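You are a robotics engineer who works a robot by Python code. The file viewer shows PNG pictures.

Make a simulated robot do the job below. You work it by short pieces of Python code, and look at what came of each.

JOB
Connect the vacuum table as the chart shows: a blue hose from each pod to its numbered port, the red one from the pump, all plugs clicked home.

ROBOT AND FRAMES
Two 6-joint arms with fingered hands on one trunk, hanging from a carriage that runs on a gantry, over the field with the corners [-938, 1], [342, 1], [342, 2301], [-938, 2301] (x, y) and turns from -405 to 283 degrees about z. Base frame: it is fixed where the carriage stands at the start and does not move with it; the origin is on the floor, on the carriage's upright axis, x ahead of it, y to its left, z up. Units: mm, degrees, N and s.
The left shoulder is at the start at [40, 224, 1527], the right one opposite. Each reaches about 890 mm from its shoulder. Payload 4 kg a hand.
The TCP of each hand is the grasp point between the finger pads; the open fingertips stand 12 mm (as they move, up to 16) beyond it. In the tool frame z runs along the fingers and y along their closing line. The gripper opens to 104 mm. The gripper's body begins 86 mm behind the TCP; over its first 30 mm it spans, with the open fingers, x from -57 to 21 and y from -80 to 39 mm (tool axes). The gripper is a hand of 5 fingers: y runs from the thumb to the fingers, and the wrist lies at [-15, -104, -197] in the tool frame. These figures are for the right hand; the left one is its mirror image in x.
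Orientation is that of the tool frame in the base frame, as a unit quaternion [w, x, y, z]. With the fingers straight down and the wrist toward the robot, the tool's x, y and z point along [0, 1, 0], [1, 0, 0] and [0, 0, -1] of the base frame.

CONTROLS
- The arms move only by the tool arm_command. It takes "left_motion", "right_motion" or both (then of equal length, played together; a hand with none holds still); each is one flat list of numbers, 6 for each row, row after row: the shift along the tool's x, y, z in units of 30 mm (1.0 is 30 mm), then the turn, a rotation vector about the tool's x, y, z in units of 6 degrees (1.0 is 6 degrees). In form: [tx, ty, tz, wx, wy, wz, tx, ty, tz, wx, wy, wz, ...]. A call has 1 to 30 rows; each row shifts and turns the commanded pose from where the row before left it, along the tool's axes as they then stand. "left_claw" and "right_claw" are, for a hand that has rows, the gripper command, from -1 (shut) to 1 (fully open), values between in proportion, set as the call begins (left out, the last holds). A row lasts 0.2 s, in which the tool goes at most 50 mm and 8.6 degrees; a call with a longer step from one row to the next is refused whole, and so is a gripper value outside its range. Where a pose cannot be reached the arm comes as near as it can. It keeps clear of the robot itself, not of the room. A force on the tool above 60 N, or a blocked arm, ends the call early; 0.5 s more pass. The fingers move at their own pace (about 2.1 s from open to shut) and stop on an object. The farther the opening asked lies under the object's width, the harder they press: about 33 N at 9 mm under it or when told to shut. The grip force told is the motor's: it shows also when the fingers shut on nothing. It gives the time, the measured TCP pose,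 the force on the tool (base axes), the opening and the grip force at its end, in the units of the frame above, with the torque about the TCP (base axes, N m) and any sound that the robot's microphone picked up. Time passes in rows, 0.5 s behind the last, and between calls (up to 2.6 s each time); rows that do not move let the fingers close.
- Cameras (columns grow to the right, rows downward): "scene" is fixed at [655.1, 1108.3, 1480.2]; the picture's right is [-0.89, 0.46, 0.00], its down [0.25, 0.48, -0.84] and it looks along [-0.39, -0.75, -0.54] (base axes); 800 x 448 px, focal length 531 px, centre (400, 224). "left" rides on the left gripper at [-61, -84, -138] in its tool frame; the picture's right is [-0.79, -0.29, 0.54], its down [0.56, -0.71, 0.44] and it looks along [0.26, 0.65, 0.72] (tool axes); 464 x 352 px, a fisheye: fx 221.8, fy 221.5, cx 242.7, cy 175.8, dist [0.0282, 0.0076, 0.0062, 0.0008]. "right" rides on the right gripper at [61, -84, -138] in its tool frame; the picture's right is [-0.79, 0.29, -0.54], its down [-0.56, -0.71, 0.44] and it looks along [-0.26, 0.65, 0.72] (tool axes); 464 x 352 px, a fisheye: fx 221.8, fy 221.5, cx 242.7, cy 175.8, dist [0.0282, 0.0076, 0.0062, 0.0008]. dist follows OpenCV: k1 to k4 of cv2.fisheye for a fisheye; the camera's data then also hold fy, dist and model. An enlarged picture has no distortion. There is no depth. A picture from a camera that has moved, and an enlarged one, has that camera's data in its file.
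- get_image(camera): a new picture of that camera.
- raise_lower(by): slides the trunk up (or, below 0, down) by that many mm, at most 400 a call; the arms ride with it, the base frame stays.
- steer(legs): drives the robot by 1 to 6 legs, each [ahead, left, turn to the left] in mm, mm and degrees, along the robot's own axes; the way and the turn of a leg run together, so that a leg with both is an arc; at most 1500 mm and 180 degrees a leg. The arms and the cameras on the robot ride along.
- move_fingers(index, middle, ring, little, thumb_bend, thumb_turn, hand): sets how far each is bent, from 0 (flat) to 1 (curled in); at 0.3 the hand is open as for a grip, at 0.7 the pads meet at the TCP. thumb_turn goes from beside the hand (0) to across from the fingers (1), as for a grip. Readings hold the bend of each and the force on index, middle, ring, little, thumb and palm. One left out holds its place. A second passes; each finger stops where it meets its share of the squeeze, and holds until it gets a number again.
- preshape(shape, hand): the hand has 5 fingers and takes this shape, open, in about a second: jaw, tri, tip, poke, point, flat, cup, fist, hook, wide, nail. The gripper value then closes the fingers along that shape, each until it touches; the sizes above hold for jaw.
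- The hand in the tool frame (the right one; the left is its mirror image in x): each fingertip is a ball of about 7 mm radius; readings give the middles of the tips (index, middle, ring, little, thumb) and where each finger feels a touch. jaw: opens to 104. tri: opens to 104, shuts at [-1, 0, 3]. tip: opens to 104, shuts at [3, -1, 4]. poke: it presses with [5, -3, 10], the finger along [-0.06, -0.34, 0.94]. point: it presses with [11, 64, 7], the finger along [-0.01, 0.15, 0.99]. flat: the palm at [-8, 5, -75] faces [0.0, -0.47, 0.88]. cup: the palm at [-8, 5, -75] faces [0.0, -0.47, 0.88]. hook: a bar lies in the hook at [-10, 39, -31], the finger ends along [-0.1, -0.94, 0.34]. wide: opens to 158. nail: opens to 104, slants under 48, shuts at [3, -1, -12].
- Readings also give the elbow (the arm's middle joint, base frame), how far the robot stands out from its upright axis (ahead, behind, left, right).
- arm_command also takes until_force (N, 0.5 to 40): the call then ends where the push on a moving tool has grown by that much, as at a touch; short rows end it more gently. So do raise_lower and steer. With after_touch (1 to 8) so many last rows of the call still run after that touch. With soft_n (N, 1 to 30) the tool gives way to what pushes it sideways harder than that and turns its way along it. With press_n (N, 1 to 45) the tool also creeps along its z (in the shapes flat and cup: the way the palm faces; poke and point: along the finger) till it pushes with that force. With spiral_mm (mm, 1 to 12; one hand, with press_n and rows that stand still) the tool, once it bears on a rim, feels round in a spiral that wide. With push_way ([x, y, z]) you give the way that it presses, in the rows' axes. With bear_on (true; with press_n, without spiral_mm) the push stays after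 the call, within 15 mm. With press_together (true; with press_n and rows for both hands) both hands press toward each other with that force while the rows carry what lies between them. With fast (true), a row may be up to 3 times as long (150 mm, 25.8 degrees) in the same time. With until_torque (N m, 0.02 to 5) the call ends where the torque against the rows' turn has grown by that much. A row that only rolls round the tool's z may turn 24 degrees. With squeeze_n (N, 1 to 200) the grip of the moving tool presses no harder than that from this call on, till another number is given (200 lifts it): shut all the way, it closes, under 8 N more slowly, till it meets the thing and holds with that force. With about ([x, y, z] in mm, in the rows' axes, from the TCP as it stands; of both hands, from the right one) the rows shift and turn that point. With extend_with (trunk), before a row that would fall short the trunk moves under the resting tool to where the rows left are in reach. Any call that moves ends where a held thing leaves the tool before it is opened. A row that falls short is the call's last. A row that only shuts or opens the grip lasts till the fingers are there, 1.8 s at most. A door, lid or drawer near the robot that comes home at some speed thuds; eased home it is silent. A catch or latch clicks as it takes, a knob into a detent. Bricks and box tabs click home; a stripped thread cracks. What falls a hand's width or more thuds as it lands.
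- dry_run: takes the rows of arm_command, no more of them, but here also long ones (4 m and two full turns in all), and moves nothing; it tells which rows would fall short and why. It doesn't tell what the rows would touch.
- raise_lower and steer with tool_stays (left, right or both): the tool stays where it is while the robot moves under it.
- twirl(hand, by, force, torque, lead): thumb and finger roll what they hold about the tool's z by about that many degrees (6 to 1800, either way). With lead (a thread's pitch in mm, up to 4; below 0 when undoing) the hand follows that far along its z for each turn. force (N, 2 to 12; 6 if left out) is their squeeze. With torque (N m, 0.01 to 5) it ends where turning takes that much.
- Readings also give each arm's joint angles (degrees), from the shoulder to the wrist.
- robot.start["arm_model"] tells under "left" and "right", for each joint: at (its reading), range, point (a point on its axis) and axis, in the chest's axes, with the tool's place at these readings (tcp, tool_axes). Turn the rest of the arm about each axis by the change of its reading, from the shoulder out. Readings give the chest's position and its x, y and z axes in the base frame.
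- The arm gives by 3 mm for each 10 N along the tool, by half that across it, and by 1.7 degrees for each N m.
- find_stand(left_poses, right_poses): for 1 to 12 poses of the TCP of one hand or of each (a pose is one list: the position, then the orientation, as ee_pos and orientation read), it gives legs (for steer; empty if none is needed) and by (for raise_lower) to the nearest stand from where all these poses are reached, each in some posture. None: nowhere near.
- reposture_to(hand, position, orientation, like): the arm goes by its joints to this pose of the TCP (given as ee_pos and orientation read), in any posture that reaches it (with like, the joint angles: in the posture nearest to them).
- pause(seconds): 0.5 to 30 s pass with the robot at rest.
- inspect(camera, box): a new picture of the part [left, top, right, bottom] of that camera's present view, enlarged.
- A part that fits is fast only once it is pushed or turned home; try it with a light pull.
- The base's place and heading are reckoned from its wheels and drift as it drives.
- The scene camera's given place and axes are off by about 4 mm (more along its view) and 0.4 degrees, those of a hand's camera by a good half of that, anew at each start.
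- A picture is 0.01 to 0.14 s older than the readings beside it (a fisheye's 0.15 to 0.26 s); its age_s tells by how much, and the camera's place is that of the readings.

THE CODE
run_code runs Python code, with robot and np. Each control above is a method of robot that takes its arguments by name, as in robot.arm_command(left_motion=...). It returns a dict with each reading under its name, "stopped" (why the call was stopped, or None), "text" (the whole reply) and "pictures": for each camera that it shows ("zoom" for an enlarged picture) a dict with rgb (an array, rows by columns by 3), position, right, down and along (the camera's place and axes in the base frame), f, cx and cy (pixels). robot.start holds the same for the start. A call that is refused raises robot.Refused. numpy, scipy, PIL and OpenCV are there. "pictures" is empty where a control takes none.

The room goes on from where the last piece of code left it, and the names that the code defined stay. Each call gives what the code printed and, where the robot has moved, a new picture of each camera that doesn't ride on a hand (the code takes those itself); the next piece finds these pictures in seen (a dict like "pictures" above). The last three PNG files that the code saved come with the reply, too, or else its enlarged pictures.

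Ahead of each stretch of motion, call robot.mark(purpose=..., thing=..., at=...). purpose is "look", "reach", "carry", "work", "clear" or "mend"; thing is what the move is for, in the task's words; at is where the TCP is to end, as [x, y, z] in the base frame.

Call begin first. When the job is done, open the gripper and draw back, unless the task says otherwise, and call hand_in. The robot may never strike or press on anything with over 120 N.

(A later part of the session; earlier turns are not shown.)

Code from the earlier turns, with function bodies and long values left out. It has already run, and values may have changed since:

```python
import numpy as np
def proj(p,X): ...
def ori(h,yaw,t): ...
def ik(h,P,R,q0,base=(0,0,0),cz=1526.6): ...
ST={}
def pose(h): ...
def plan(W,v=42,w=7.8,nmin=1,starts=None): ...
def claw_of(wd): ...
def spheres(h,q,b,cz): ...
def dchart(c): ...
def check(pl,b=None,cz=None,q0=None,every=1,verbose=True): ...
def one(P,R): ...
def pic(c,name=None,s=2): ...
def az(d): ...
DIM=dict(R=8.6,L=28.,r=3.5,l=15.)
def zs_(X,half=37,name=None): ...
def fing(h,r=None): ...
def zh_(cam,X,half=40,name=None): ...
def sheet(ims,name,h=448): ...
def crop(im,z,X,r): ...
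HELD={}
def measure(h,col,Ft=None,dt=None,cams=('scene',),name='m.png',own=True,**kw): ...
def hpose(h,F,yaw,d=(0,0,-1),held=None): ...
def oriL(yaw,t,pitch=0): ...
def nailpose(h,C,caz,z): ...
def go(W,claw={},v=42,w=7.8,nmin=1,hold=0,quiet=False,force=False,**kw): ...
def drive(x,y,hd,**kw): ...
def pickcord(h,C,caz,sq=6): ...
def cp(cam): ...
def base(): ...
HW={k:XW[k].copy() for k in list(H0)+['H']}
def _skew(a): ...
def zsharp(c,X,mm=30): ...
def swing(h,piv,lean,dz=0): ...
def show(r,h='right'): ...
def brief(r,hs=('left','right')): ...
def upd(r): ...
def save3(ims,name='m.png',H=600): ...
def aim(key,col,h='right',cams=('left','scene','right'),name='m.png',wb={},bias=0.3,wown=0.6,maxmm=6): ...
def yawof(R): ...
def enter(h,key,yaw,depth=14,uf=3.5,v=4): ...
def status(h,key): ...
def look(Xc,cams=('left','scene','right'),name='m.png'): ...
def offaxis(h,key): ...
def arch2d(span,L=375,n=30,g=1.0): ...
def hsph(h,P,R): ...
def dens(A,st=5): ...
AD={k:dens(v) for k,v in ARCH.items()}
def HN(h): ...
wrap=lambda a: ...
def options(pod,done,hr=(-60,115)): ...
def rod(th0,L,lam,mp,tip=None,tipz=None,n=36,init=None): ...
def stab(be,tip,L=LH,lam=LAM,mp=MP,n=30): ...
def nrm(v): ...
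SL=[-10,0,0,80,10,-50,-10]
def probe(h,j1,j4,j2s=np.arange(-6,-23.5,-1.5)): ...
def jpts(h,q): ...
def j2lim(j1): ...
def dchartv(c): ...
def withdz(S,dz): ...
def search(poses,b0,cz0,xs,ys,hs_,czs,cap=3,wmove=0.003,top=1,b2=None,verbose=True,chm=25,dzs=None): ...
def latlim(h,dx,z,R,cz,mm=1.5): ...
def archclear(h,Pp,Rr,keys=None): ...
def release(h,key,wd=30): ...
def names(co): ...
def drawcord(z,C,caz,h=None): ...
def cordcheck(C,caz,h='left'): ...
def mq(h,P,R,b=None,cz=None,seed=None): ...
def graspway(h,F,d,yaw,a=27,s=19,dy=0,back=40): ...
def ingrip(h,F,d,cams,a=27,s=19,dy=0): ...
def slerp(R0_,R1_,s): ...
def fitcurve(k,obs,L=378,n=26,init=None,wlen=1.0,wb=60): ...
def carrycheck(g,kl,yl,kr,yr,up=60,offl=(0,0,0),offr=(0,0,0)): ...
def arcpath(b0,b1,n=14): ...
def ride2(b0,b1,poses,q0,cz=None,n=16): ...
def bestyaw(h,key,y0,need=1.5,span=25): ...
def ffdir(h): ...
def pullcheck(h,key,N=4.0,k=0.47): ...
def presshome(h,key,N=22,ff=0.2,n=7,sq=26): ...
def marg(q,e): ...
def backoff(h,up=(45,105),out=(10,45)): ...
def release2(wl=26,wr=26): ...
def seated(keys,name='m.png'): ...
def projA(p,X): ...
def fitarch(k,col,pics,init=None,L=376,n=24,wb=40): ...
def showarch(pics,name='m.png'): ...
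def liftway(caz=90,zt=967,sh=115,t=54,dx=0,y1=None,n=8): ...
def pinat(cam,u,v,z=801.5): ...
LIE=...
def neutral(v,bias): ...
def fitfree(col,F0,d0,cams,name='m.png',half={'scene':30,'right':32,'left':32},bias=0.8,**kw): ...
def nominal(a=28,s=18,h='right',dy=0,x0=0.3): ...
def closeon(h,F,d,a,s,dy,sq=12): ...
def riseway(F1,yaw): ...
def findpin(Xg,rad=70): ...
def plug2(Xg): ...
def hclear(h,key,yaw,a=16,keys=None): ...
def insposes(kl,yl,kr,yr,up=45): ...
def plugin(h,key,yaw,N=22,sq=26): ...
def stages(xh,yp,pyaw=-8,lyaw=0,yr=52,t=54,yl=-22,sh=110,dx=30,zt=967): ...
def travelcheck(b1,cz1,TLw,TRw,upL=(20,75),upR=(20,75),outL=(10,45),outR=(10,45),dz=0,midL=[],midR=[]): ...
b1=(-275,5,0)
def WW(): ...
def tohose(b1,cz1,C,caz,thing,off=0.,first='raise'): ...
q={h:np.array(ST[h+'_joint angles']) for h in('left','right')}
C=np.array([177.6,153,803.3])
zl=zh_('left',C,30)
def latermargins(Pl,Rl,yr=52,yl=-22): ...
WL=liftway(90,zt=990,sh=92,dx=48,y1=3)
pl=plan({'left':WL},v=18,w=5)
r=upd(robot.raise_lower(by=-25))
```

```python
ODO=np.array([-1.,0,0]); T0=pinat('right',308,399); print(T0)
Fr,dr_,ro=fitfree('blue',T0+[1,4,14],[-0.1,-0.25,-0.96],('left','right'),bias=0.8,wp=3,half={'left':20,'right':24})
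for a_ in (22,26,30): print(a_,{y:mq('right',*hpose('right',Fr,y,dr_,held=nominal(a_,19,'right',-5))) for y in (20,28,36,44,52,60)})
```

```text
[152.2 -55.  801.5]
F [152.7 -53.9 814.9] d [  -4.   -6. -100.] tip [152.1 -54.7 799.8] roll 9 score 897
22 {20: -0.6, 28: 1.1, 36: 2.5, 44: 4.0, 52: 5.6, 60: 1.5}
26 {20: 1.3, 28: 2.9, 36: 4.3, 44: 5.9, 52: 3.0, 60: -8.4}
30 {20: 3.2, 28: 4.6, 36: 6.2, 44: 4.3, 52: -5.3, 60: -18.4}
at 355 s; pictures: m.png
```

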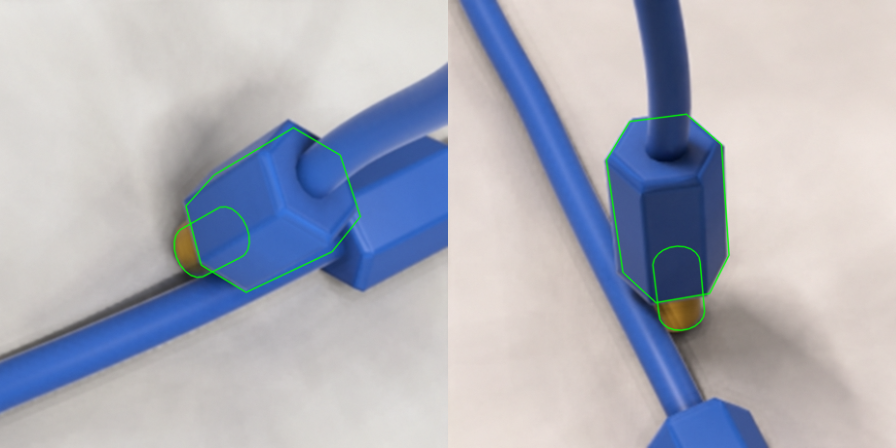

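```python
WR=graspway('right',Fr,dr_,32,25,19,-5); check(plan({'right':WR},v=20,w=5))
robot.mark(purpose='reach',thing='blue hose plug for port 6',at=[float(x) for x in WR[-1][0]])
r=go({'right':WR},claw={'right':claw_of(38)},v=20,w=5,hold=1)
Fr,dr_=ingrip('right',Fr,dr_,('left','right'),25,19,-5)
```

```text
right ikerr 0.0 chart (139, 'thumb', 10) qend [ 11.  -8.   0.  57.  39. -50. -46.] maxdq 3.0 j2min -8.0 j6 -72.0 -50.0
11 rows, t 357.0
right pos [153.3, -51.9, 834.8] F [0.0, 0.7, -0.6] M [-0.02, 0.0, -0.01] w 38.5 g 0.0
F [152.9 -52.8 816.9] d [  -1.   -6. -100.] tip [152.8 -53.8 801.7] roll 41 score 742
grip point error in tool [ 0.5 -0.  -4.3] axis in tool [-44.  -6.  90.] [-42.  -9.  90.]
at 357 s; pictures: scene, m.png
```

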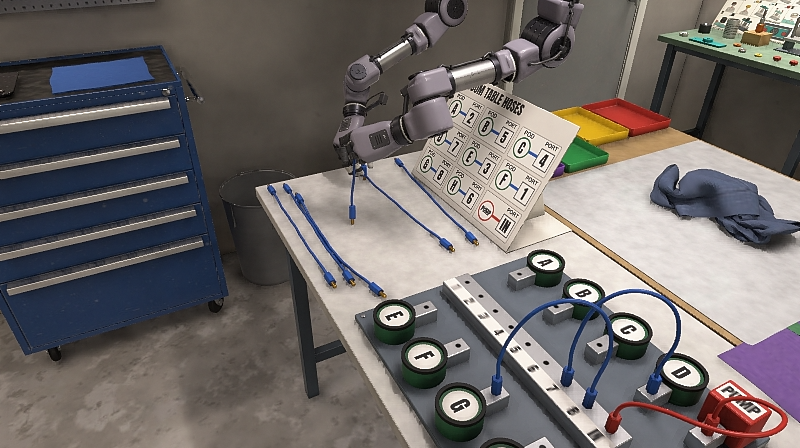

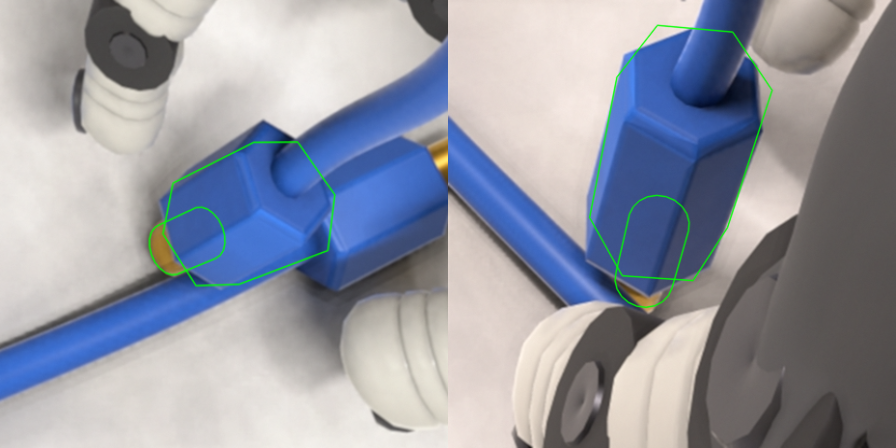

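```python
Fr=np.array([152.7,-53.6,815.2]); dr_=nrm([-0.04,-0.06,-1])
r=closeon('right',Fr,dr_,25,19,-5)
assert r['right_gripper_width']>2.5
pL=pose('left')[0]; F1=np.array([172,-82,1016.]); print(mq('right',*riseway(F1,28)[-1]))
WR=riseway(F1,28); check(plan({'right':WR},v=26,w=5))
robot.mark(purpose='carry',thing='blue hose plug for port 6',at=[float(x) for x in WR[-1][0]])
r=go({'right':WR},v=26,w=5); fing('right',r)
assert r['right_finger forces'][4]>5
robot.mark(purpose='reach',thing='blue hose plug for pod H',at=[255.,100.,835.])
r=upd(robot.preshape(shape='tri',hand='left')); brief(r)
F2,d2,ro2=plug2([250,95])
print({y:mq('left',*hpose('left',F2,y,d2,held=nominal(24,19,'left',-4)),seed=SL) for y in (-40,-35,-30,-25,-20,-15,-10)})
```

```text
right pos [153.4, -55.6, 837.2] F [0.0, -1.2, 0.5] M [0.0, -0.01, 0.02] w 7.8 g 4.2
right bend [0.68, 0.67, 0.95, 0.96, 0.65, 1.0] ff [1.1, 1.1, 0.0, 0.1, 1.8, 0.0] tips [6.5, 7.6, 5.1] [1.0, -14.5, 3.5] touch [[3.8, 4.8, -0.6], [-8.2, 5.2, 4.6], None, None, [-1.8, -8.3, 3.6]]
0.6
right ikerr 0.0 chart (139, 'thumb', 0) qend [  1. -10.   0. 105.  27. -78. -23.] maxdq 7.0 j2min -10.0 j6 -78.0 -51.0
10 rows, t 361.1
right pos [172.4, -86.4, 1037.7] F [-0.7, -0.4, -0.8] M [-0.07, 0.04, 0.01] w 6.2 g 12.1
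right bend [0.7, 0.68, 1.0, 1.0, 0.66, 1.0] ff [5.6, 7.9, 0.1, 0.0, 11.2, 0.1] tips [6.8, 6.3, 4.0] [-0.1, -11.8, 2.1] touch [[2.6, 3.7, 0.7], [-9.4, 5.9, 4.2], None, None, [-2.3, -6.8, 2.6]]
left pos [228.9, 63.3, 964.2] F [-0.5, -0.5, -0.3] M [0.02, 0.02, -0.04] w 93.9 g 0.1
right pos [172.7, -86.7, 1037.6] F [-0.4, -0.1, -0.1] M [0.01, 0.02, -0.01] w 6.2 g 11.7
[(5, array([247.,  91., 806.]), np.int32(818))]
F [245.3  89.1 814.5] d [  7.  11. -99.] tip [246.4  90.8 799.5] roll 17 score 876
{-40: -8.0, -35: -1.3, -30: 3.0, -25: 4.6, -20: 5.3, -15: 3.8, -10: 2.4}
at 363 s; pictures: scene, m.png
```

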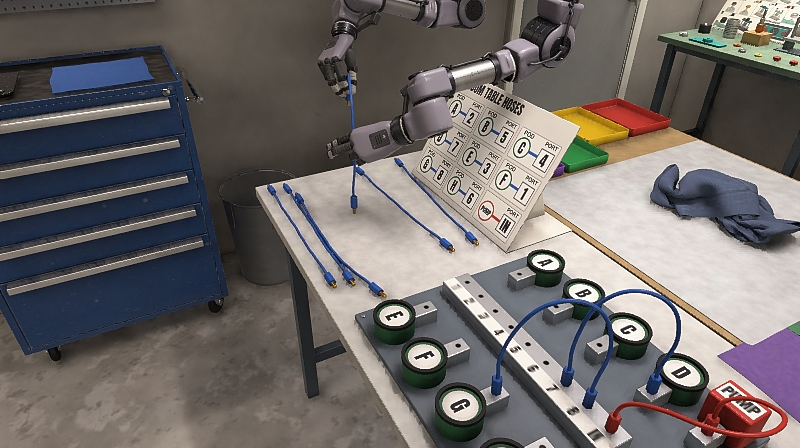

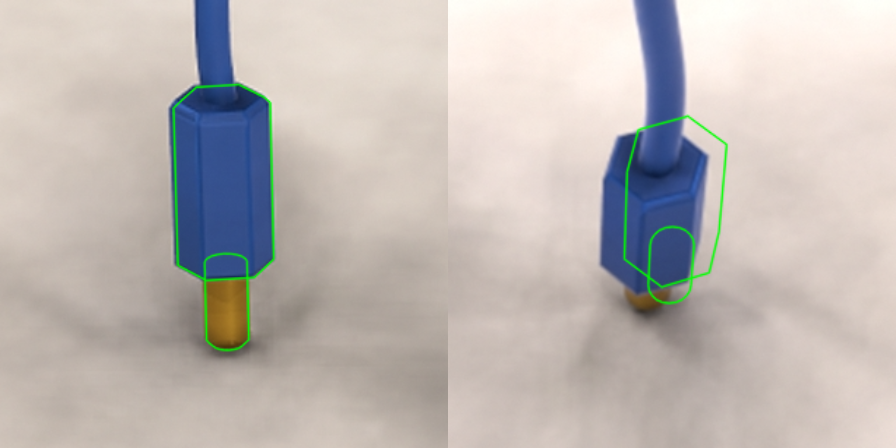

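```python
def leftapproach(F2,d2,yaw,a=24,s=20):
    p,R=pose('left'); G_=graspway('left',F2,d2,yaw,a,s,-4,back=45); o=nrm(np.r_[G_[0][1][:2,0],0])
    WL=[(p+o*44+[0,0,-22],slerp(R,G_[0][1],0.25))]+G_; check(plan({'left':WL},v=22,w=5))
    r=go({'left':WL},claw={'left':claw_of(38)},v=22,w=5,hold=1)
    return ingrip('left',F2,d2,('left','right'),a,s,-4)
F2,d2=leftapproach(np.array([244.3,89,815.]),nrm([0.07,0.11,-1]),-21)
```

```text
left ikerr 0.0 chart (45, 'elbow', 0) qend [ 21.  -7.   0.  43.  39. -33. -44.] maxdq 8.0 j2min -7.0 j6 -48.0 -33.0
15 rows, t 367.9
left pos [242.0, 86.8, 836.3] F [0.7, -1.7, -0.5] M [-0.03, 0.02, 0.01] w 37.2 g 0.0
F [241.1  89.3 816.1] d [  7.  12. -99.] tip [242.2  91.1 801.1] roll 19 score 786
grip point error in tool [-0.3 -2.2 -3.1] axis in tool [42. -7. 91.] [41. -7. 91.]
at 368 s; pictures: scene, m.png
```

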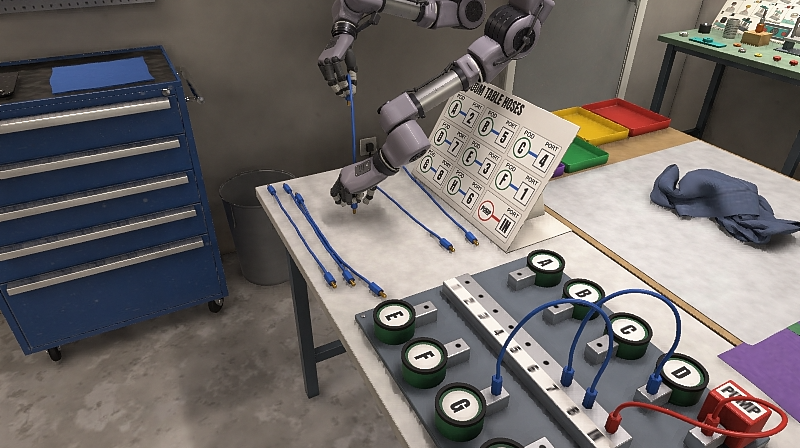

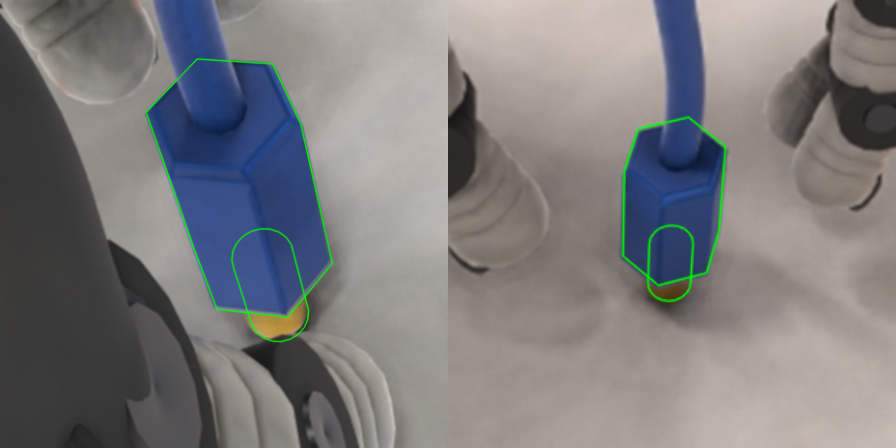

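```python
def closeon(h,F,d,a,s,dy,sq=12,x0=None,k=0.75):
    x0={'left':-0.8,'right':1.0}[h] if x0 is None else x0
    p,R=pose(h); Fn,dn=nominal(a,s,h,dy,x0); e=(R.T@(F-d*s-p)-(Fn-dn*s))*k; print('shift',e)
    r=upd(robot.arm_command(**{h+'_motion':[float(x) for x in e/30]+[0.]*3+[0.]*6*5,h+'_claw':-1},squeeze_n=sq)); brief(r,[h]); fing(h,r)
    HELD[h]=(*nominal(a-4,s,h,dy,-2),0.); return r
r=closeon('left',F2-[0,0,0.7],d2,24,20,-4)
print('L at H',{y:hclear('left','H',y) for y in range(-110,11,10)})
print('R at p6',{y:hclear('right','p6',y) for y in range(-50,61,10)})
```

```text
shift [-0.9 -1.7 -1.8]
left pos [240.5, 87.6, 838.5] F [-0.4, -0.3, -0.3] M [0.0, 0.03, -0.01] w 7.9 g 8.1
left bend [0.68, 0.69, 0.95, 0.97, 0.63, 1.0] ff [3.8, 1.6, 0.0, 0.0, 5.3, 0.0] tips [-5.9, 9.6, 3.8] [0.2, -16.3, 2.8] touch [[-3.6, 4.0, 3.6], [7.1, 4.5, 5.8], None, None, [-0.2, -10.8, 3.5]]
L at H {-110: (58, 'G'), -100: (59, 'G'), -90: (62, 'G'), -80: (62, 'G'), -70: (60, 'P'), -60: (53, 'P'), -50: (50, 'P'), -40: (51, 'P'), -30: (40, 'P'), -20: (25, 'G'), -10: (8, 'G'), 0: (-6, 'G'), 10: (-14, 'G')}
R at p6 {-50: (-4, 'D'), -40: (-12, 'D'), -30: (-2, 'D'), -20: (13, 'D'), -10: (24, 'D'), 0: (22, 'D'), 10: (20, 'D'), 20: (18, 'D'), 30: (15, 'D'), 40: (12, 'D'), 50: (9, 'D'), 60: (7, 'D')}
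at 370 s; pictures: scene
```

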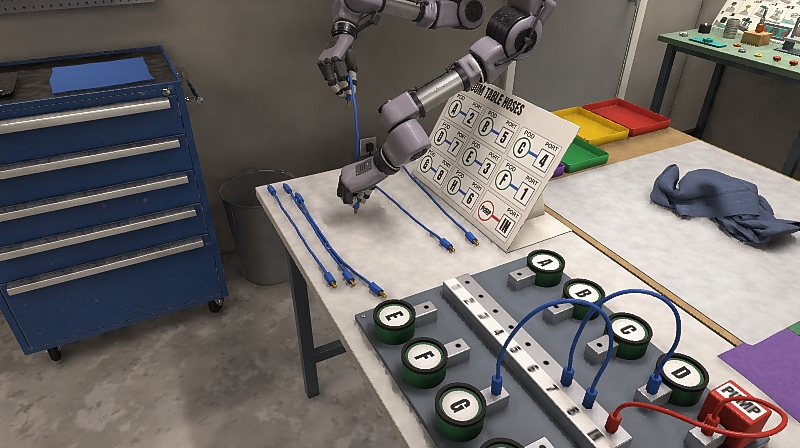

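```python
for yl,yr in ((-60,0),(-65,5)):
    g=search(insposes('H',yl,'p6',yr)+[('left',*hpose('left',HW['H']+[0,0,215],yl,held=nominal(18,20,'left',-5)))],base(),1524,np.arange(-300,-60,10),np.arange(860,1120,10),np.arange(-42,-14,3),[ST['chest position'][2]],cap=3,wmove=0.0003,verbose=False,top=2)
b=base(); b1=tuple(g[:3])
A=carrycheck(g,'H',-65,'p6',5,up=0,offl=(12,12,218),offr=(0,-38,95))
p,R=pose('left'); W={'left':[(p+[3,6,35],R),A['left']],'right':[A['right']]}; q=check(plan(W,v=24,w=5)); ride2(b,b1,A,q,n=40)
```

```text
stand [-220.  1040.   -33.  1521.1] margins [2.  4.8 1.9 4.  3.3 0.4 0.1] chart 209 arch 105
stand [-210.  1050.   -36.  1521.1] margins [ 5.1  5.2  2.1  1.8  2.7 -0.1  0.8] chart 209 arch 104
stand [-210.  1030.   -33.  1521.1] margins [2.3 5.8 2.8 4.1 3.5 0.6 1.5] chart 206 arch 113
stand [-210.  1010.   -30.  1521.1] margins [1.6 5.  2.1 7.1 3.2 0.4 0.4] chart 206 arch 114
carry poses now [ 249.6  105.  1081.8] [242.3 -97.7 957.9]
left ikerr 0.0 chart (68, 'elbow', 3) qend [ 16.  -7.   0.  96.  29. -84. -21.] maxdq 7.0 j2min -8.0 j6 -84.0 -34.0
right ikerr 0.0 chart (164, 'elbow', 0) qend [ 19.  -3.   0.  70.  41. -69. -39.] maxdq 4.0 j2min -10.0 j6 -78.0 -69.0
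arms (136, 'index', 'index', 7)
left chart 85 arches (58, 'G', 'hand') path [[250, 105], [235, 177], [225, 250], [218, 323], [216, 396], [218, 470], [225, 543], [235, 616], [250, 688], [268, 759], [291, 829]]
right chart 36 arches (64, 'D', 'hand') path [[242, -98], [216, -25], [194, 49], [177, 124], [164, 200], [155, 277], [150, 354], [150, 432], [154, 509], [163, 585], [176, 662]]
base min y 6 max x -210
at 370 s; pictures: none, as the robot has not moved
```

```python
def chartdetail(h,P,R,q0,b0,b1,cz,n=30):
    q,e,_=ik(h,P,R,q0,b0,cz); return min((round(dchart(c)-r),t,i) for i,bb in enumerate(arcpath(b0,b1,n)) for c,r,t in spheres(h,q,bb,cz))
for off in ((0,-38,95),(0,-38,125),(15,-45,125),(25,-50,95)):
    A=carrycheck(g,'H',-65,'p6',5,up=0,offl=(12,12,218),offr=off); print(off,chartdetail('right',*A['right'],q['right'],b,b1,g[3]))
```

```text
carry poses now [ 249.6  105.  1081.8] [242.3 -97.7 957.9]
(0, -38, 95) (36, 'wrist', 17)
carry poses now [ 249.6  105.  1081.8] [242.3 -97.7 987.9]
(0, -38, 125) (44, 'wrist', 17)
carry poses now [ 249.6  105.  1081.8] [258.7 -95.5 987.9]
(15, -45, 125) (52, 'wrist', 19)
carry poses now [ 249.6  105.  1081.8] [269.8 -94.3 957.9]
(25, -50, 95) (54, 'wrist', 19)
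at 370 s; pictures: none, as the robot has not moved
```

```python
A=carrycheck(g,'H',-65,'p6',5,up=0,offl=(14,14,218),offr=(20,-52,105))
p,R=pose('left'); W={'left':[(p+[3,6,35],R),A['left']],'right':[A['right']]}; q=check(plan(W,v=26,w=5)); ride2(b,b1,A,q,n=40)
robot.mark(purpose='carry',thing='blue hose to pod H and port 6',at=[float(x) for x in hpose('right',HW['p6']+[0,0,27],5)[0]])
r=go(W,v=26,w=5); fing('left',r); fing('right',r)
assert min(r['left_finger forces'][4],r['right_finger forces'][4])>5
r=drive(*b1); fing('left',r); fing('right',r)
HELD['right']=(*nominal(13,19,'right',-5,x0=-5),0.)
F,d=measure('right','blue',cams=('left','scene'),bias=0.3,name='a.png',wp=4)
F,d=measure('left','blue',cams=('right','scene'),bias=0.3,name='m.png',wp=4)
```

```text
carry poses now [ 250.2  107.8 1081.8] [266.6 -98.7 967.9]
left ikerr 0.0 chart (68, 'elbow', 3) qend [ 16.  -6.   0.  96.  30. -84. -21.] maxdq 7.0 j2min -8.0 j6 -84.0 -34.0
right ikerr 0.0 chart (164, 'elbow', 0) qend [ 23.  -3.   0.  65.  42. -69. -39.] maxdq 5.0 j2min -10.0 j6 -78.0 -69.0
arms (136, 'index', 'index', 7)
left chart 85 arches (58, 'G', 'hand') path [[250, 108], [236, 180], [226, 252], [220, 326], [218, 399], [220, 472], [226, 545], [237, 618], [251, 690], [270, 761], [293, 831]]
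right chart 53 arches (69, 'G', 'hand') path [[267, -99], [241, -27], [219, 45], [201, 119], [187, 194], [178, 269], [173, 345], [172, 421], [176, 497], [184, 573], [196, 648]]
base min y 6 max x -210
12 rows, t 372.5
left pos [247.8, 108.9, 1081.9] F [-0.8, 0.4, 0.3] M [0.0, 0.02, 0.01] w 6.3 g 12.4
right pos [266.6, -98.3, 969.4] F [0.6, 0.0, -0.3] M [-0.03, -0.01, 0.03] w 6.8 g 12.2
left bend [0.68, 0.7, 1.0, 1.0, 0.64, 1.0] ff [8.3, 4.8, 0.0, 0.0, 12.0, 0.0] tips [-6.0, 9.1, 5.4] [-0.2, -14.9, 3.3] touch [[-5.4, 4.9, 3.7], [6.9, 4.9, 7.7], None, None, [-0.4, -10.7, 3.3]]
right bend [0.71, 0.68, 1.0, 1.0, 0.66, 1.0] ff [4.6, 8.3, 0.0, 0.1, 10.8, 0.0] tips [5.5, 6.2, 3.6] [-1.0, -13.6, 1.6] touch [[3.0, 2.2, 2.3], [-8.8, 6.5, 4.4], None, None, [-2.3, -8.2, 2.1]]
left pos [285.9, 827.0, 1082.2] F [0.1, -1.0, -0.5] M [-0.03, 0.01, 0.01] w 6.3 g 11.7
right pos [191.8, 644.0, 968.1] F [-0.4, -0.7, -0.2] M [-0.01, 0.01, -0.01] w 5.9 g 11.9
t 378.1 base [-212.4, 1024.5, -32.9] [-213.5, 1024.8, 1519.3]
left bend [0.68, 0.7, 1.0, 1.0, 0.64, 1.0] ff [8.4, 4.7, 0.0, 0.0, 12.0, 0.0] tips [-6.0, 9.1, 5.4] [-0.2, -14.9, 3.3] touch [[-4.7, 5.1, 3.6], [6.7, 4.9, 6.7], None, None, [-1.3, -9.9, 3.1]]
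right bend [0.7, 0.68, 1.0, 1.0, 0.66, 1.0] ff [3.7, 8.2, 0.0, 0.1, 10.4, 0.0] tips [5.8, 5.9, 4.3] [0.5, -12.0, 1.6] touch [[3.2, 0.9, 3.0], [-9.7, 6.5, 3.4], None, None, [-1.9, -6.6, 3.3]]
right F [189.8 640.5 946. ] d [  -4.   -1. -100.] tip [189.2 640.3 930.8] | tool F [-11.6  -4.2  18.8] d [-39. -12.  91.] a=23.4 roll 39 score 511
left F [ 284.6  828.7 1057.3] d [   1.   -0. -100.] tip [ 284.8  828.6 1042.1] | tool F [ 7.9 -3.8 23.4] d [35. -6. 94.] a=20.5 roll 0 score 1274
at 378 s; pictures: scene, a.png, m.png
```

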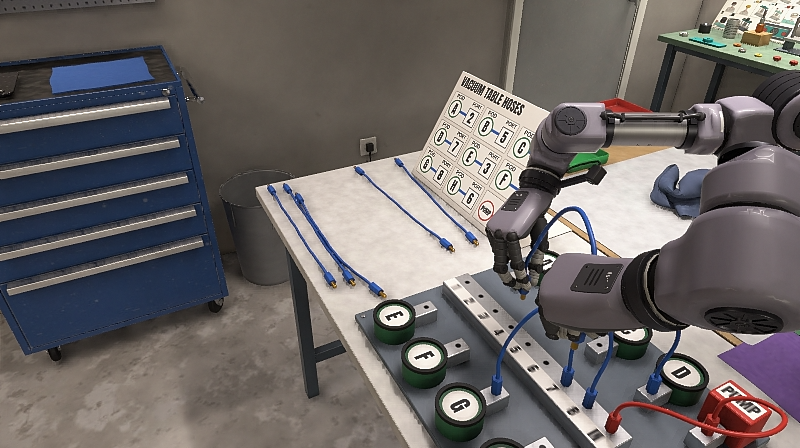

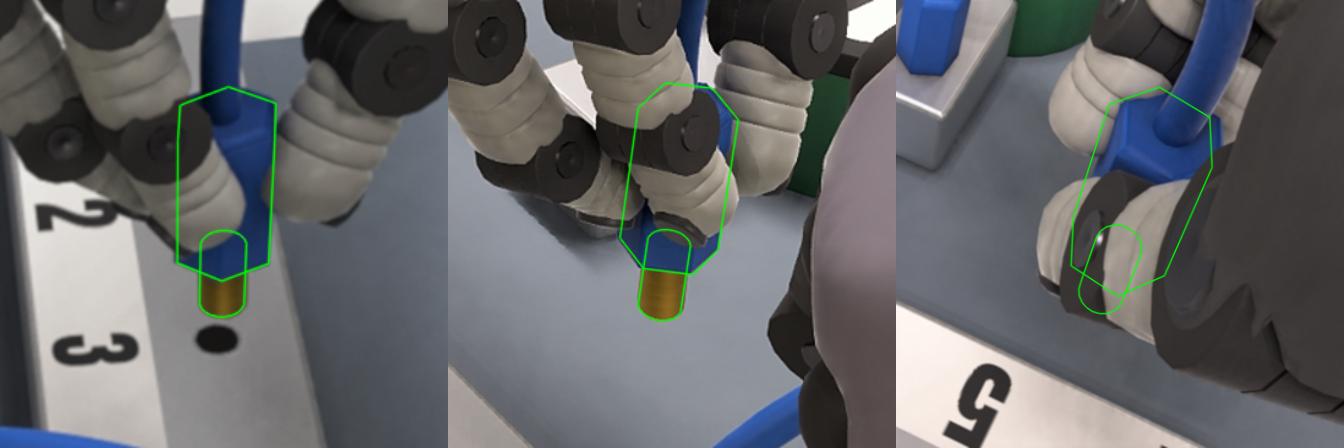

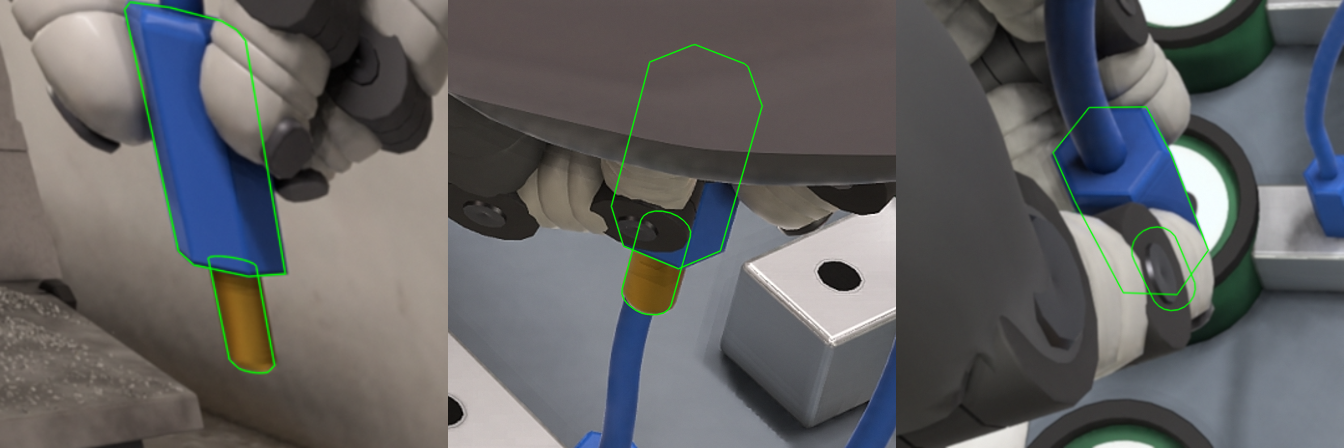

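```python
def archtrace(W,v=20,w=5):
    pl=plan(W,v=v,w=w); q=check(pl)
    for h in pl: print(h,[archclear(h,pl[h][0][i:i+1],pl[h][1][i:i+1])[:2] for i in range(0,len(pl[h][0]))])
    return q
yr=bestyaw('right','p6',0,need=2,span=12); yl=bestyaw('left','H',-58,need=2,span=20)
W={'left':[hpose('left',HW['H']+[8,8,DIM['l']+70],yl),hpose('left',HW['H']+[0,0,DIM['l']+9],yl)],'right':[hpose('right',HW['p6']+[3,-10,DIM['l']+28],yr),hpose('right',HW['p6']+[0,0,DIM['l']+7],yr)]}; archtrace(W)
r=go(W,v=20,w=5,hold=1); fing('right',r); fing('left',r)
F,d=aim('p6','blue','right',name='m.png'); a=pic('right','r.png')
```

```text
yaw 0 margins [5.1, 6.4]
yaw -58 margins [6.3, 6.9]
left ikerr 0.0 chart (492, 'index', 12) qend [ 18.  -6.   0.  58.  35. -50. -35.] maxdq 5.0 j2min -6.0 j6 -84.0 -50.0
right ikerr 0.0 chart (222, 'wrist', 4) qend [ 17.  -7.   0.  58.  43. -53. -46.] maxdq 2.0 j2min -7.0 j6 -69.0 -53.0
arms (93, 'index', 'index', 12)
left [(101, 'G'), (98, 'G'), (91, 'G'), (85, 'G'), (81, 'G'), (78, 'G'), (76, 'G'), (76, 'G'), (75, 'G'), (74, 'G'), (72, 'G'), (69, 'G'), (68, 'G')]
right [(74, 'G'), (72, 'G'), (69, 'G'), (64, 'G'), (59, 'G'), (56, 'G'), (50, 'D'), (44, 'D'), (39, 'D'), (34, 'D'), (29, 'D'), (26, 'D'), (25, 'D')]
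13 rows, t 381.1
left pos [281.9, 816.9, 889.1] F [0.0, 0.0, 0.3] M [0.03, 0.02, 0.01] w 6.1 g 12.2
right pos [176.1, 703.8, 886.2] F [-0.3, 0.5, 0.0] M [-0.03, -0.03, 0.01] w 5.9 g 11.9
right bend [0.7, 0.68, 1.0, 1.0, 0.66, 1.0] ff [3.5, 8.1, 0.1, 0.1, 10.3, 0.0] tips [5.8, 5.9, 4.3] [0.5, -12.0, 1.6] touch [[3.3, 2.2, 3.5], [-8.9, 5.6, 4.0], None, None, [-2.3, -6.6, 2.8]]
left bend [0.68, 0.7, 1.0, 1.0, 0.64, 1.0] ff [8.2, 4.3, 0.0, 0.0, 11.8, 0.0] tips [-5.2, 7.8, 4.6] [-0.2, -14.9, 3.3] touch [[-5.4, 5.1, 4.2], [7.1, 3.6, 7.5], None, None, [-1.2, -9.9, 3.1]]
  left hole shift 0.1 -0.7 q 0.95
  scene hole shift 0.1 -0.0 q 0.99
  right hole shift 0.4 0.4 q 0.58 unused
tip-hole [0.1 1.  8.1] d [   0.    4. -100.] | tool F [-11.1  -2.9  20.2] a=20.9 dy -7 score 617
at 382 s; pictures: scene, m.png, r.png
```

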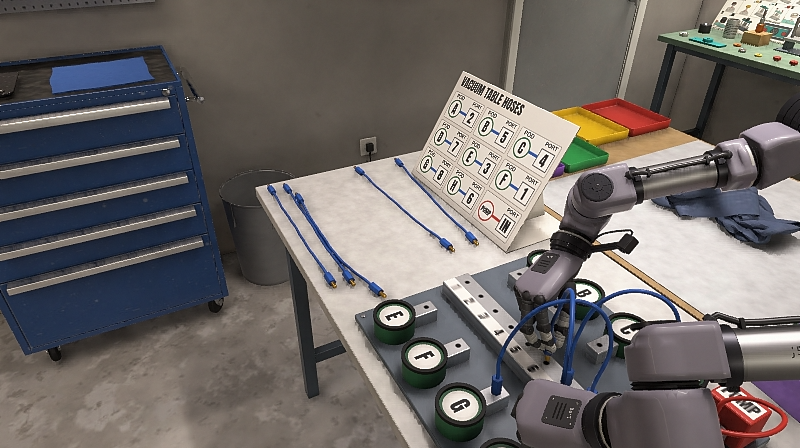

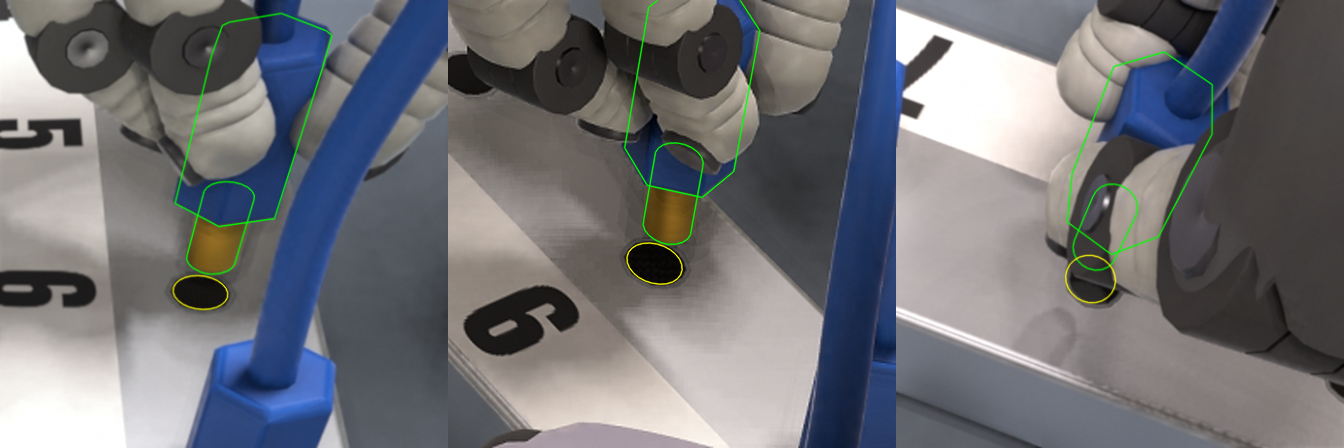

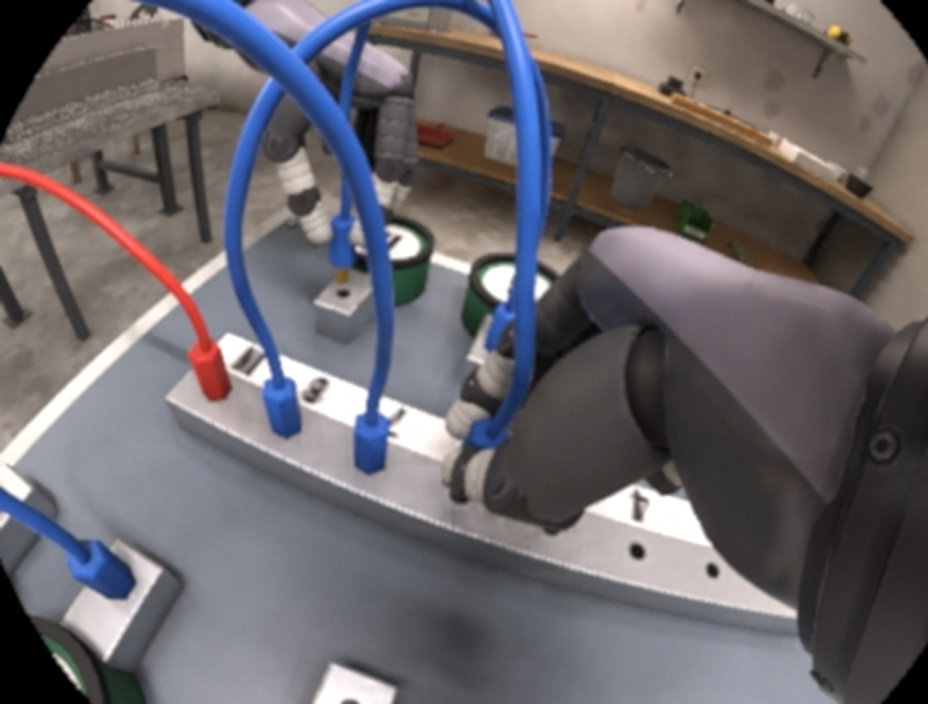

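```python
ok=plugin('right','p6',0)
print(proj(cp('scene'),HW['H']))
if ok: F,d=aim('H','blue','left',cams=('left','right'),name='m.png',wown=1.0)
```

```text
7 rows, t 383.4
STOPPED: stopped in row 7 (right hand): the force on the tool changed by as much as was asked; the commanded pose now lies on the row's line, as far along as the tool got
right pos [176.5, 704.6, 870.6] F [-0.2, -0.7, -3.0] M [0.0, 0.01, -0.03] w 5.9 g 12.2
t 383.4 {'ee_pos': [176.5, 704.6, 870.6], 'contact_force': [-0.2, -0.7, -3.0], 'moment': [0.0, 0.01, -0.03], 'gripper_width': 5.9, 'grasp_force': 12.2, 'finger forces': [3.3, 8.6, 0.0, 0.1, 10.2, 0.1]} | heard: None
  rigid model: gap 7.8 axis at hole [0.6 0.1] d [   1.   -0. -100.] moment at hole [ 1.  1. -3.] Ncm
** heard snap at 385.0
t 385.0 {'ee_pos': [177.9, 704.0, 859.8], 'contact_force': [-3.8, 4.2, 21.6], 'mean force': [-1.69, 2.27, 15.89], 'moment': [-0.09, 0.0, 0.05], 'gripper_width': 5.4, 'grasp_force': 26.0, 'finger forces': [14.2, 17.5, 0.0, 0.0, 28.4, 0.0]} | heard: snap
  rigid model: gap -3.0 axis at hole [ 2.1 -0.5] d [   1.   -0. -100.] moment at hole [-13. -14.   7.] Ncm
right bend [0.71, 0.69, 1.0, 1.0, 0.66, 1.0] ff [14.2, 17.5, 0.0, 0.0, 28.4, 0.0] tips [6.2, 4.3, 2.8] [1.1, -10.8, 2.0] touch [[3.2, 1.6, 1.2], [-8.8, 6.2, 2.9], None, None, [-1.0, -6.4, 1.6]]
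t 386.5 {'ee_pos': [175.4, 705.4, 861.4], 'contact_force': [1.0, -1.4, -3.5], 'mean force': [1.37, -0.88, -2.97], 'moment': [-0.07, -0.02, 0.0], 'gripper_width': 4.1, 'grasp_force': 26.0, 'finger forces': [11.0, 17.8, 0.1, 0.0, 22.7, 0.1]} | heard: None
  rose 1.6
[542.7 447.9]
  left hole shift -2.9 3.9 q 0.18 unused
  right hole shift -0.5 -1.0 q 1.00
tip-hole [-0.9  0.3 10.4] d [   0.   -3. -100.] | tool F [ 6.  -3.4 23.2] a=20.0 dy -2 score 782
at 387 s; pictures: scene, a.png, m.png
```

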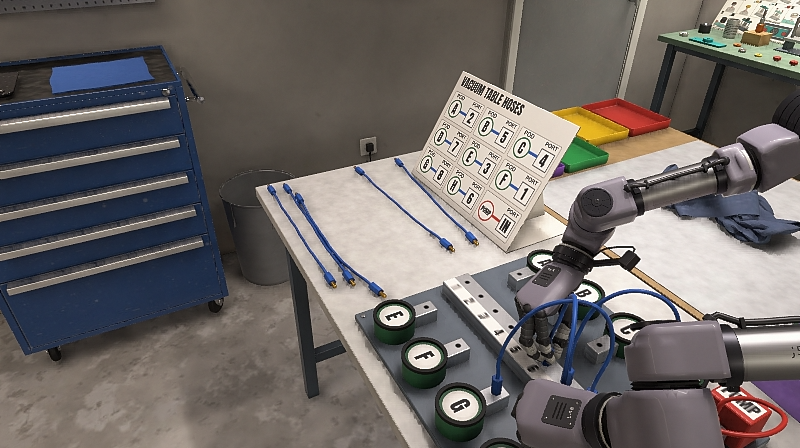

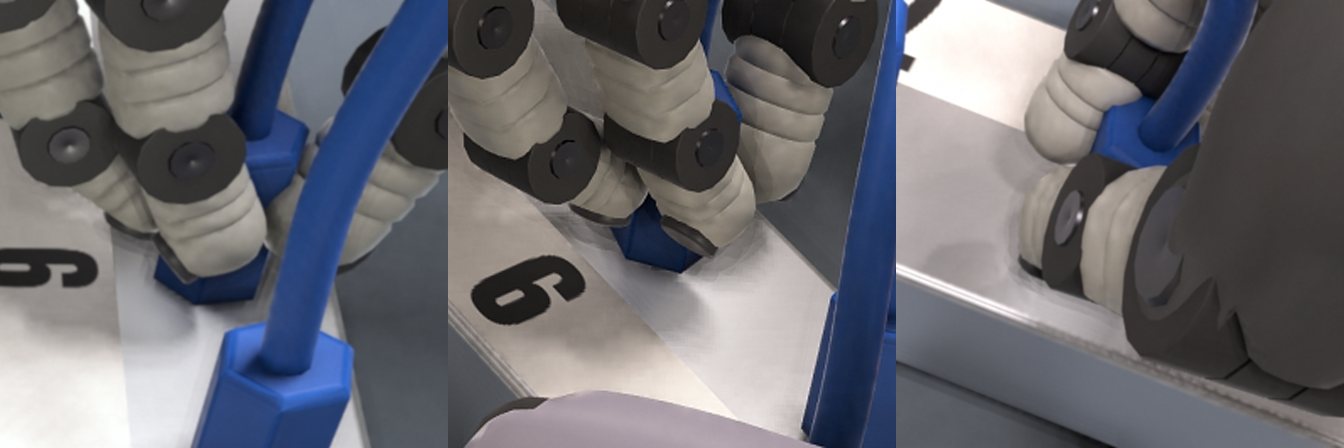

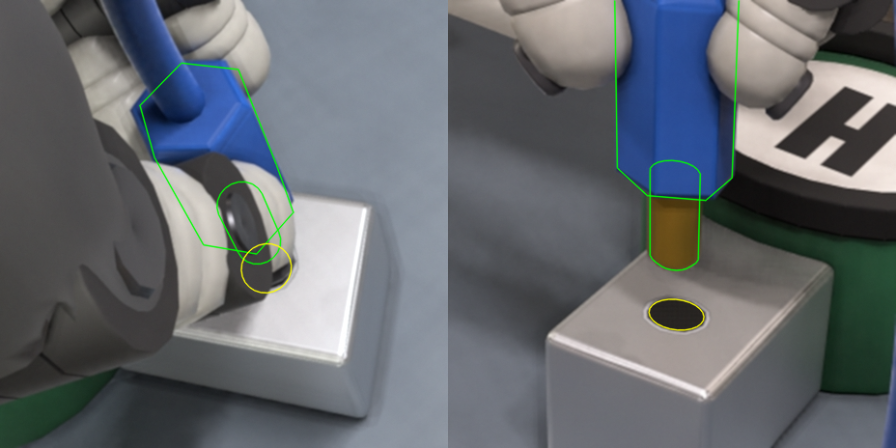

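```python
def look(Xc,cams=('left','scene','right'),name='m.png'):
    ims=[]
    for c in cams:
        z=zsharp(c,Xc,32); ims.append(crop(z['rgb'],z,Xc,36))
    sheet(ims,name)
ok=plugin('left','H',-58)
```

```text
7 rows, t 388.4
STOPPED: stopped in row 7 (left hand): the force on the tool changed by as much as was asked; the commanded pose now lies on the row's line, as far along as the tool got
left pos [282.7, 816.0, 873.1] F [0.6, -0.5, -2.7] M [0.01, 0.0, -0.01] w 5.3 g 12.6
t 388.4 {'ee_pos': [282.7, 816.0, 873.1], 'contact_force': [0.6, -0.5, -2.7], 'moment': [0.01, 0.0, -0.01], 'gripper_width': 5.3, 'grasp_force': 12.6, 'finger forces': [8.3, 4.5, 0.0, 0.0, 10.7, 0.0]} | heard: None
  rigid model: gap 9.3 axis at hole [-0.   0.6] d [   0.    0. -100.] moment at hole [ 3.  3. -1.] Ncm
** heard snap at 389.9
t 389.9 {'ee_pos': [284.3, 814.4, 862.3], 'contact_force': [-3.5, 1.4, 21.7], 'mean force': [-2.05, 1.14, 15.53], 'moment': [-0.02, 0.02, -0.06], 'gripper_width': 3.7, 'grasp_force': 26.1, 'finger forces': [17.6, 11.4, 0.0, 0.1, 29.6, 0.1]} | heard: snap
  rigid model: gap -1.5 axis at hole [ 1.6 -1.3] d [   1.   -1. -100.] moment at hole [-11. -18.  -6.] Ncm
left bend [0.68, 0.7, 1.0, 1.0, 0.65, 1.0] ff [17.6, 11.4, 0.0, 0.1, 29.6, 0.1] tips [-5.9, 7.8, 4.8] [0.1, -14.1, 2.6] touch [[-5.3, 5.1, 3.9], [5.5, 3.7, 9.3], None, None, [-1.9, -9.9, 2.5]]
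t 391.8 {'ee_pos': [281.8, 817.0, 863.3], 'contact_force': [2.6, -0.2, -6.9], 'mean force': [2.93, -0.01, -6.66], 'moment': [0.0, -0.12, 0.02], 'gripper_width': 3.8, 'grasp_force': 25.3, 'finger forces': [15.7, 16.0, 0.0, 0.0, 21.9, 0.0]} | heard: None
  rose 1.0
at 392 s; pictures: scene, a.png
```

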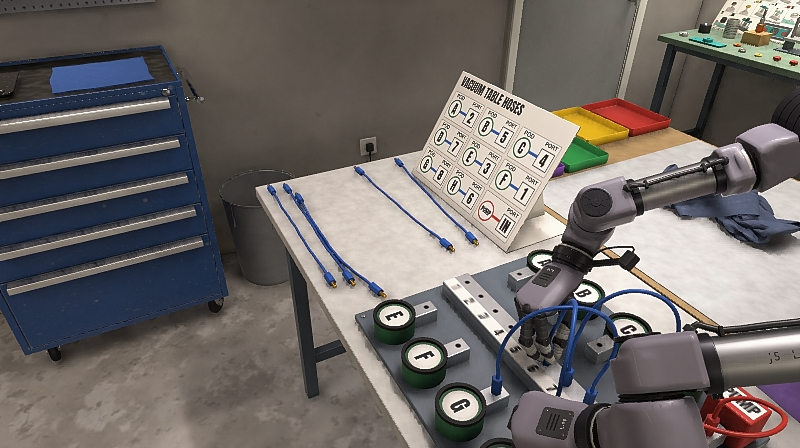

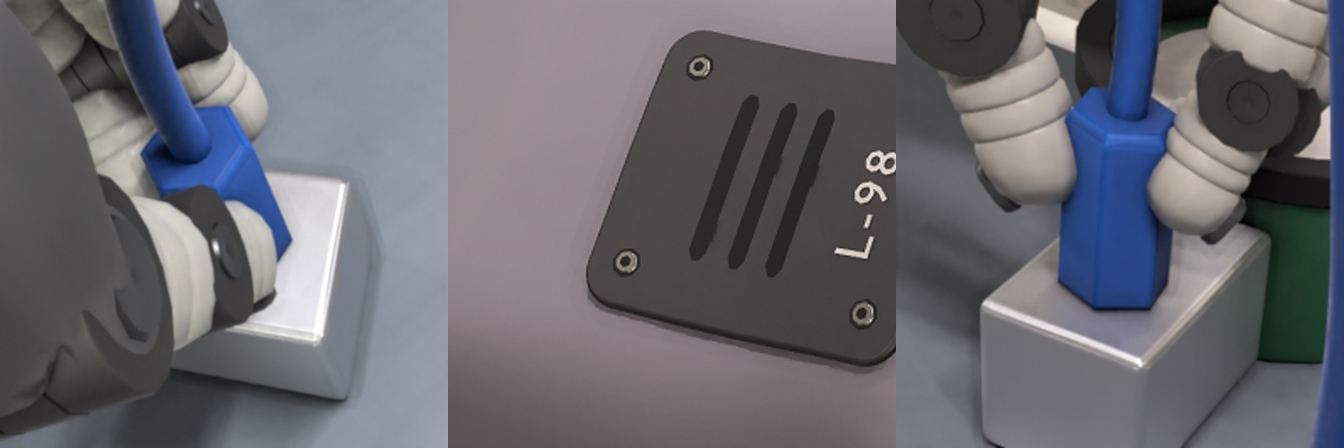

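```python
DONE=['P','G','D','H']; AD['H']=AD['H']+np.clip(AD['H'][:,2:]-870,0,None)*[0,0,0.05]
def stages(xh,yp,pyaw=-8,lyaw=0,yr=36,t=54,yl=-22,sh=90,dx=30,zt=965):
    Z=np.array([0,0,1.]); T={}; T['pick']=('left',*nailpose('left',[xh,yp,0],90+pyaw,795)); C=np.array([xh+dx,yp-sh,0.])
    T['lift']=('left',C+Z*zt,oriL(lyaw,t)); u=az(lyaw+62)
    T['rg']=('right',*hpose('right',C-u*140+Z*815,yr,-u*0.12-Z,held=nominal(26,19,'right',-5)))
    T['rh']=('right',*hpose('right',C-az(lyaw+68)*160+Z*1016,yr-6,-Z,held=nominal(22,20,'right',-5)))
    T['lg']=('left',*hpose('left',C+u*28+Z*815,yl,u*0.13-Z,held=nominal(24,20,'left',-4)))
    return T
for sh,dx,py,dz in ((90,70,-12,-25),(90,90,-20,-25),(90,90,-12,-50),(90,90,-25,-50)):
    STG=stages(134.5,150,pyaw=py,sh=sh,dx=dx,lyaw=3); print(sh,dx,py,dz)
    g=search(list(STG.values()),base(),1521,np.arange(-400,-100,15),np.arange(4,100,12),np.arange(-15,15,3),np.arange(1480,1602,15),cap=3,wmove=0.0001,top=2,verbose=py==-20,chm=15,dzs=[dz,0,0,0,0])
```

```text
90 70 -12 -25
stand [-295.    4.    0. 1525.] margins [0.3 2.7 4.5 3.  4.2] chart 17 arch 472
stand [-190.    4.    0. 1540.] margins [0.2 4.5 2.9 0.5 1.6] chart 27 arch 471
90 90 -20 -25
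stand [-235.    4.    0. 1540.] margins [2.  5.4 3.9 2.3 2.9] chart 30 arch 469
    left [ -1  -9  54  16 -19 -36]
    left [ -3  -5  85  53 -45  -7]
    right [  8  -7  59  38 -53 -48]
    right [ -6  -9 110  30 -78 -26]
    left [ 11  -8  53  36 -36 -43]
stand [-220.    4.    0. 1540.] margins [2.1 5.4 3.7 1.9 2.6] chart 30 arch 469
90 90 -12 -50
stand [-235.    4.    0. 1510.] margins [0.5 2.2 3.  1.3 1.8] chart 21 arch 470
stand [-220.    4.    0. 1510.] margins [0.4 2.3 2.7 0.8 1.5] chart 21 arch 470
90 90 -25 -50
stand [-295.    4.    0. 1510.] margins [2.6 2.7 4.8 3.1 4.6] chart 33 arch 470
stand [-325.    4.    3. 1495.] margins [2.7 2.5 7.6 7.4 2.6] chart 31 arch 470
at 392 s; pictures: none, as the robot has not moved
```

```python
STG=stages(134.5,150,pyaw=-17,sh=90,dx=85,lyaw=3)
g=search(list(STG.values()),base(),1521,np.arange(-330,-180,10),[4,10],np.arange(-3,6,1.5),np.arange(1505,1560,10),cap=3,wmove=0.0001,top=3,chm=15,dzs=[-28,0,0,0,0])
b1=tuple(g[:3]); cz1=g[3]+28; dz=cz1-ST['chest position'][2]
TLw=(STG['pick'][1]+[45,20,275],oriL(-17,10)); TRw=(np.array([225,-150,975.]),ori('right',36,20))
W=travelcheck(b1,cz1,TLw,TRw,dz=dz,upL=(5,60),upR=(2,30),outL=(12,50),outR=(14,45))
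```

```text
stand [-220.    4.    0. 1535.] margins [1.5 4.5 3.4 1.6 2.3] chart 27 arch 470
    left [ -5  -9  56  10 -17 -29]
    left [ -7  -6  89  52 -46  -6]
    right [  3  -8  65  37 -55 -47]
    right [ -9  -9 114  30 -79 -26]
    left [  7  -9  60  34 -38 -41]
stand [-230.    4.    0. 1535.] margins [1.5 4.4 3.6 1.9 2.5] chart 27 arch 470
stand [-240.    4.    0. 1535.] margins [1.4 4.4 3.8 2.2 2.7] chart 27 arch 470
left ikerr 0.0 chart (497, 'index', 0) qend [-10.  -9.   0. 117.  12. -75. -18.] maxdq 9.0 j2min -9.0 j6 -75.0 -45.0
right ikerr 0.0 chart (183, 'wrist', 12) qend [  5.   1.   0.  85.  39. -71. -36.] maxdq 6.0 j2min -7.0 j6 -71.0 -48.0
arms (93, 'index', 'index', 0)
left [ 215.5  948.4 1070. ] [(0, 'H'), (2, 'H'), (13, 'H'), (29, 'H'), (42, 'H'), (51, 'H'), (62, 'H'), (75, 'H'), (90, 'H'), (106, 'H'), (118, 'P'), (117, 'P'), (117, 'P')]
right [ 76.2 653.6 975. ] [(1, 'H'), (-1, 'H'), (4, 'H'), (14, 'H'), (24, 'H'), (27, 'H'), (31, 'H'), (37, 'H'), (46, 'H'), (57, 'H'), (70, 'H'), (80, 'H'), (85, 'H')]
left chart 107 arches (39, 'G', 'hand') path [[216, 948], [165, 758], [142, 563], [148, 367], [181, 173]]
right chart 58 arches (85, 'H', 'hand') path [[76, 654], [69, 447], [92, 241], [145, 41], [225, -150]]
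base min y 4 max x -213
at 392 s; pictures: none, as the robot has not moved
```

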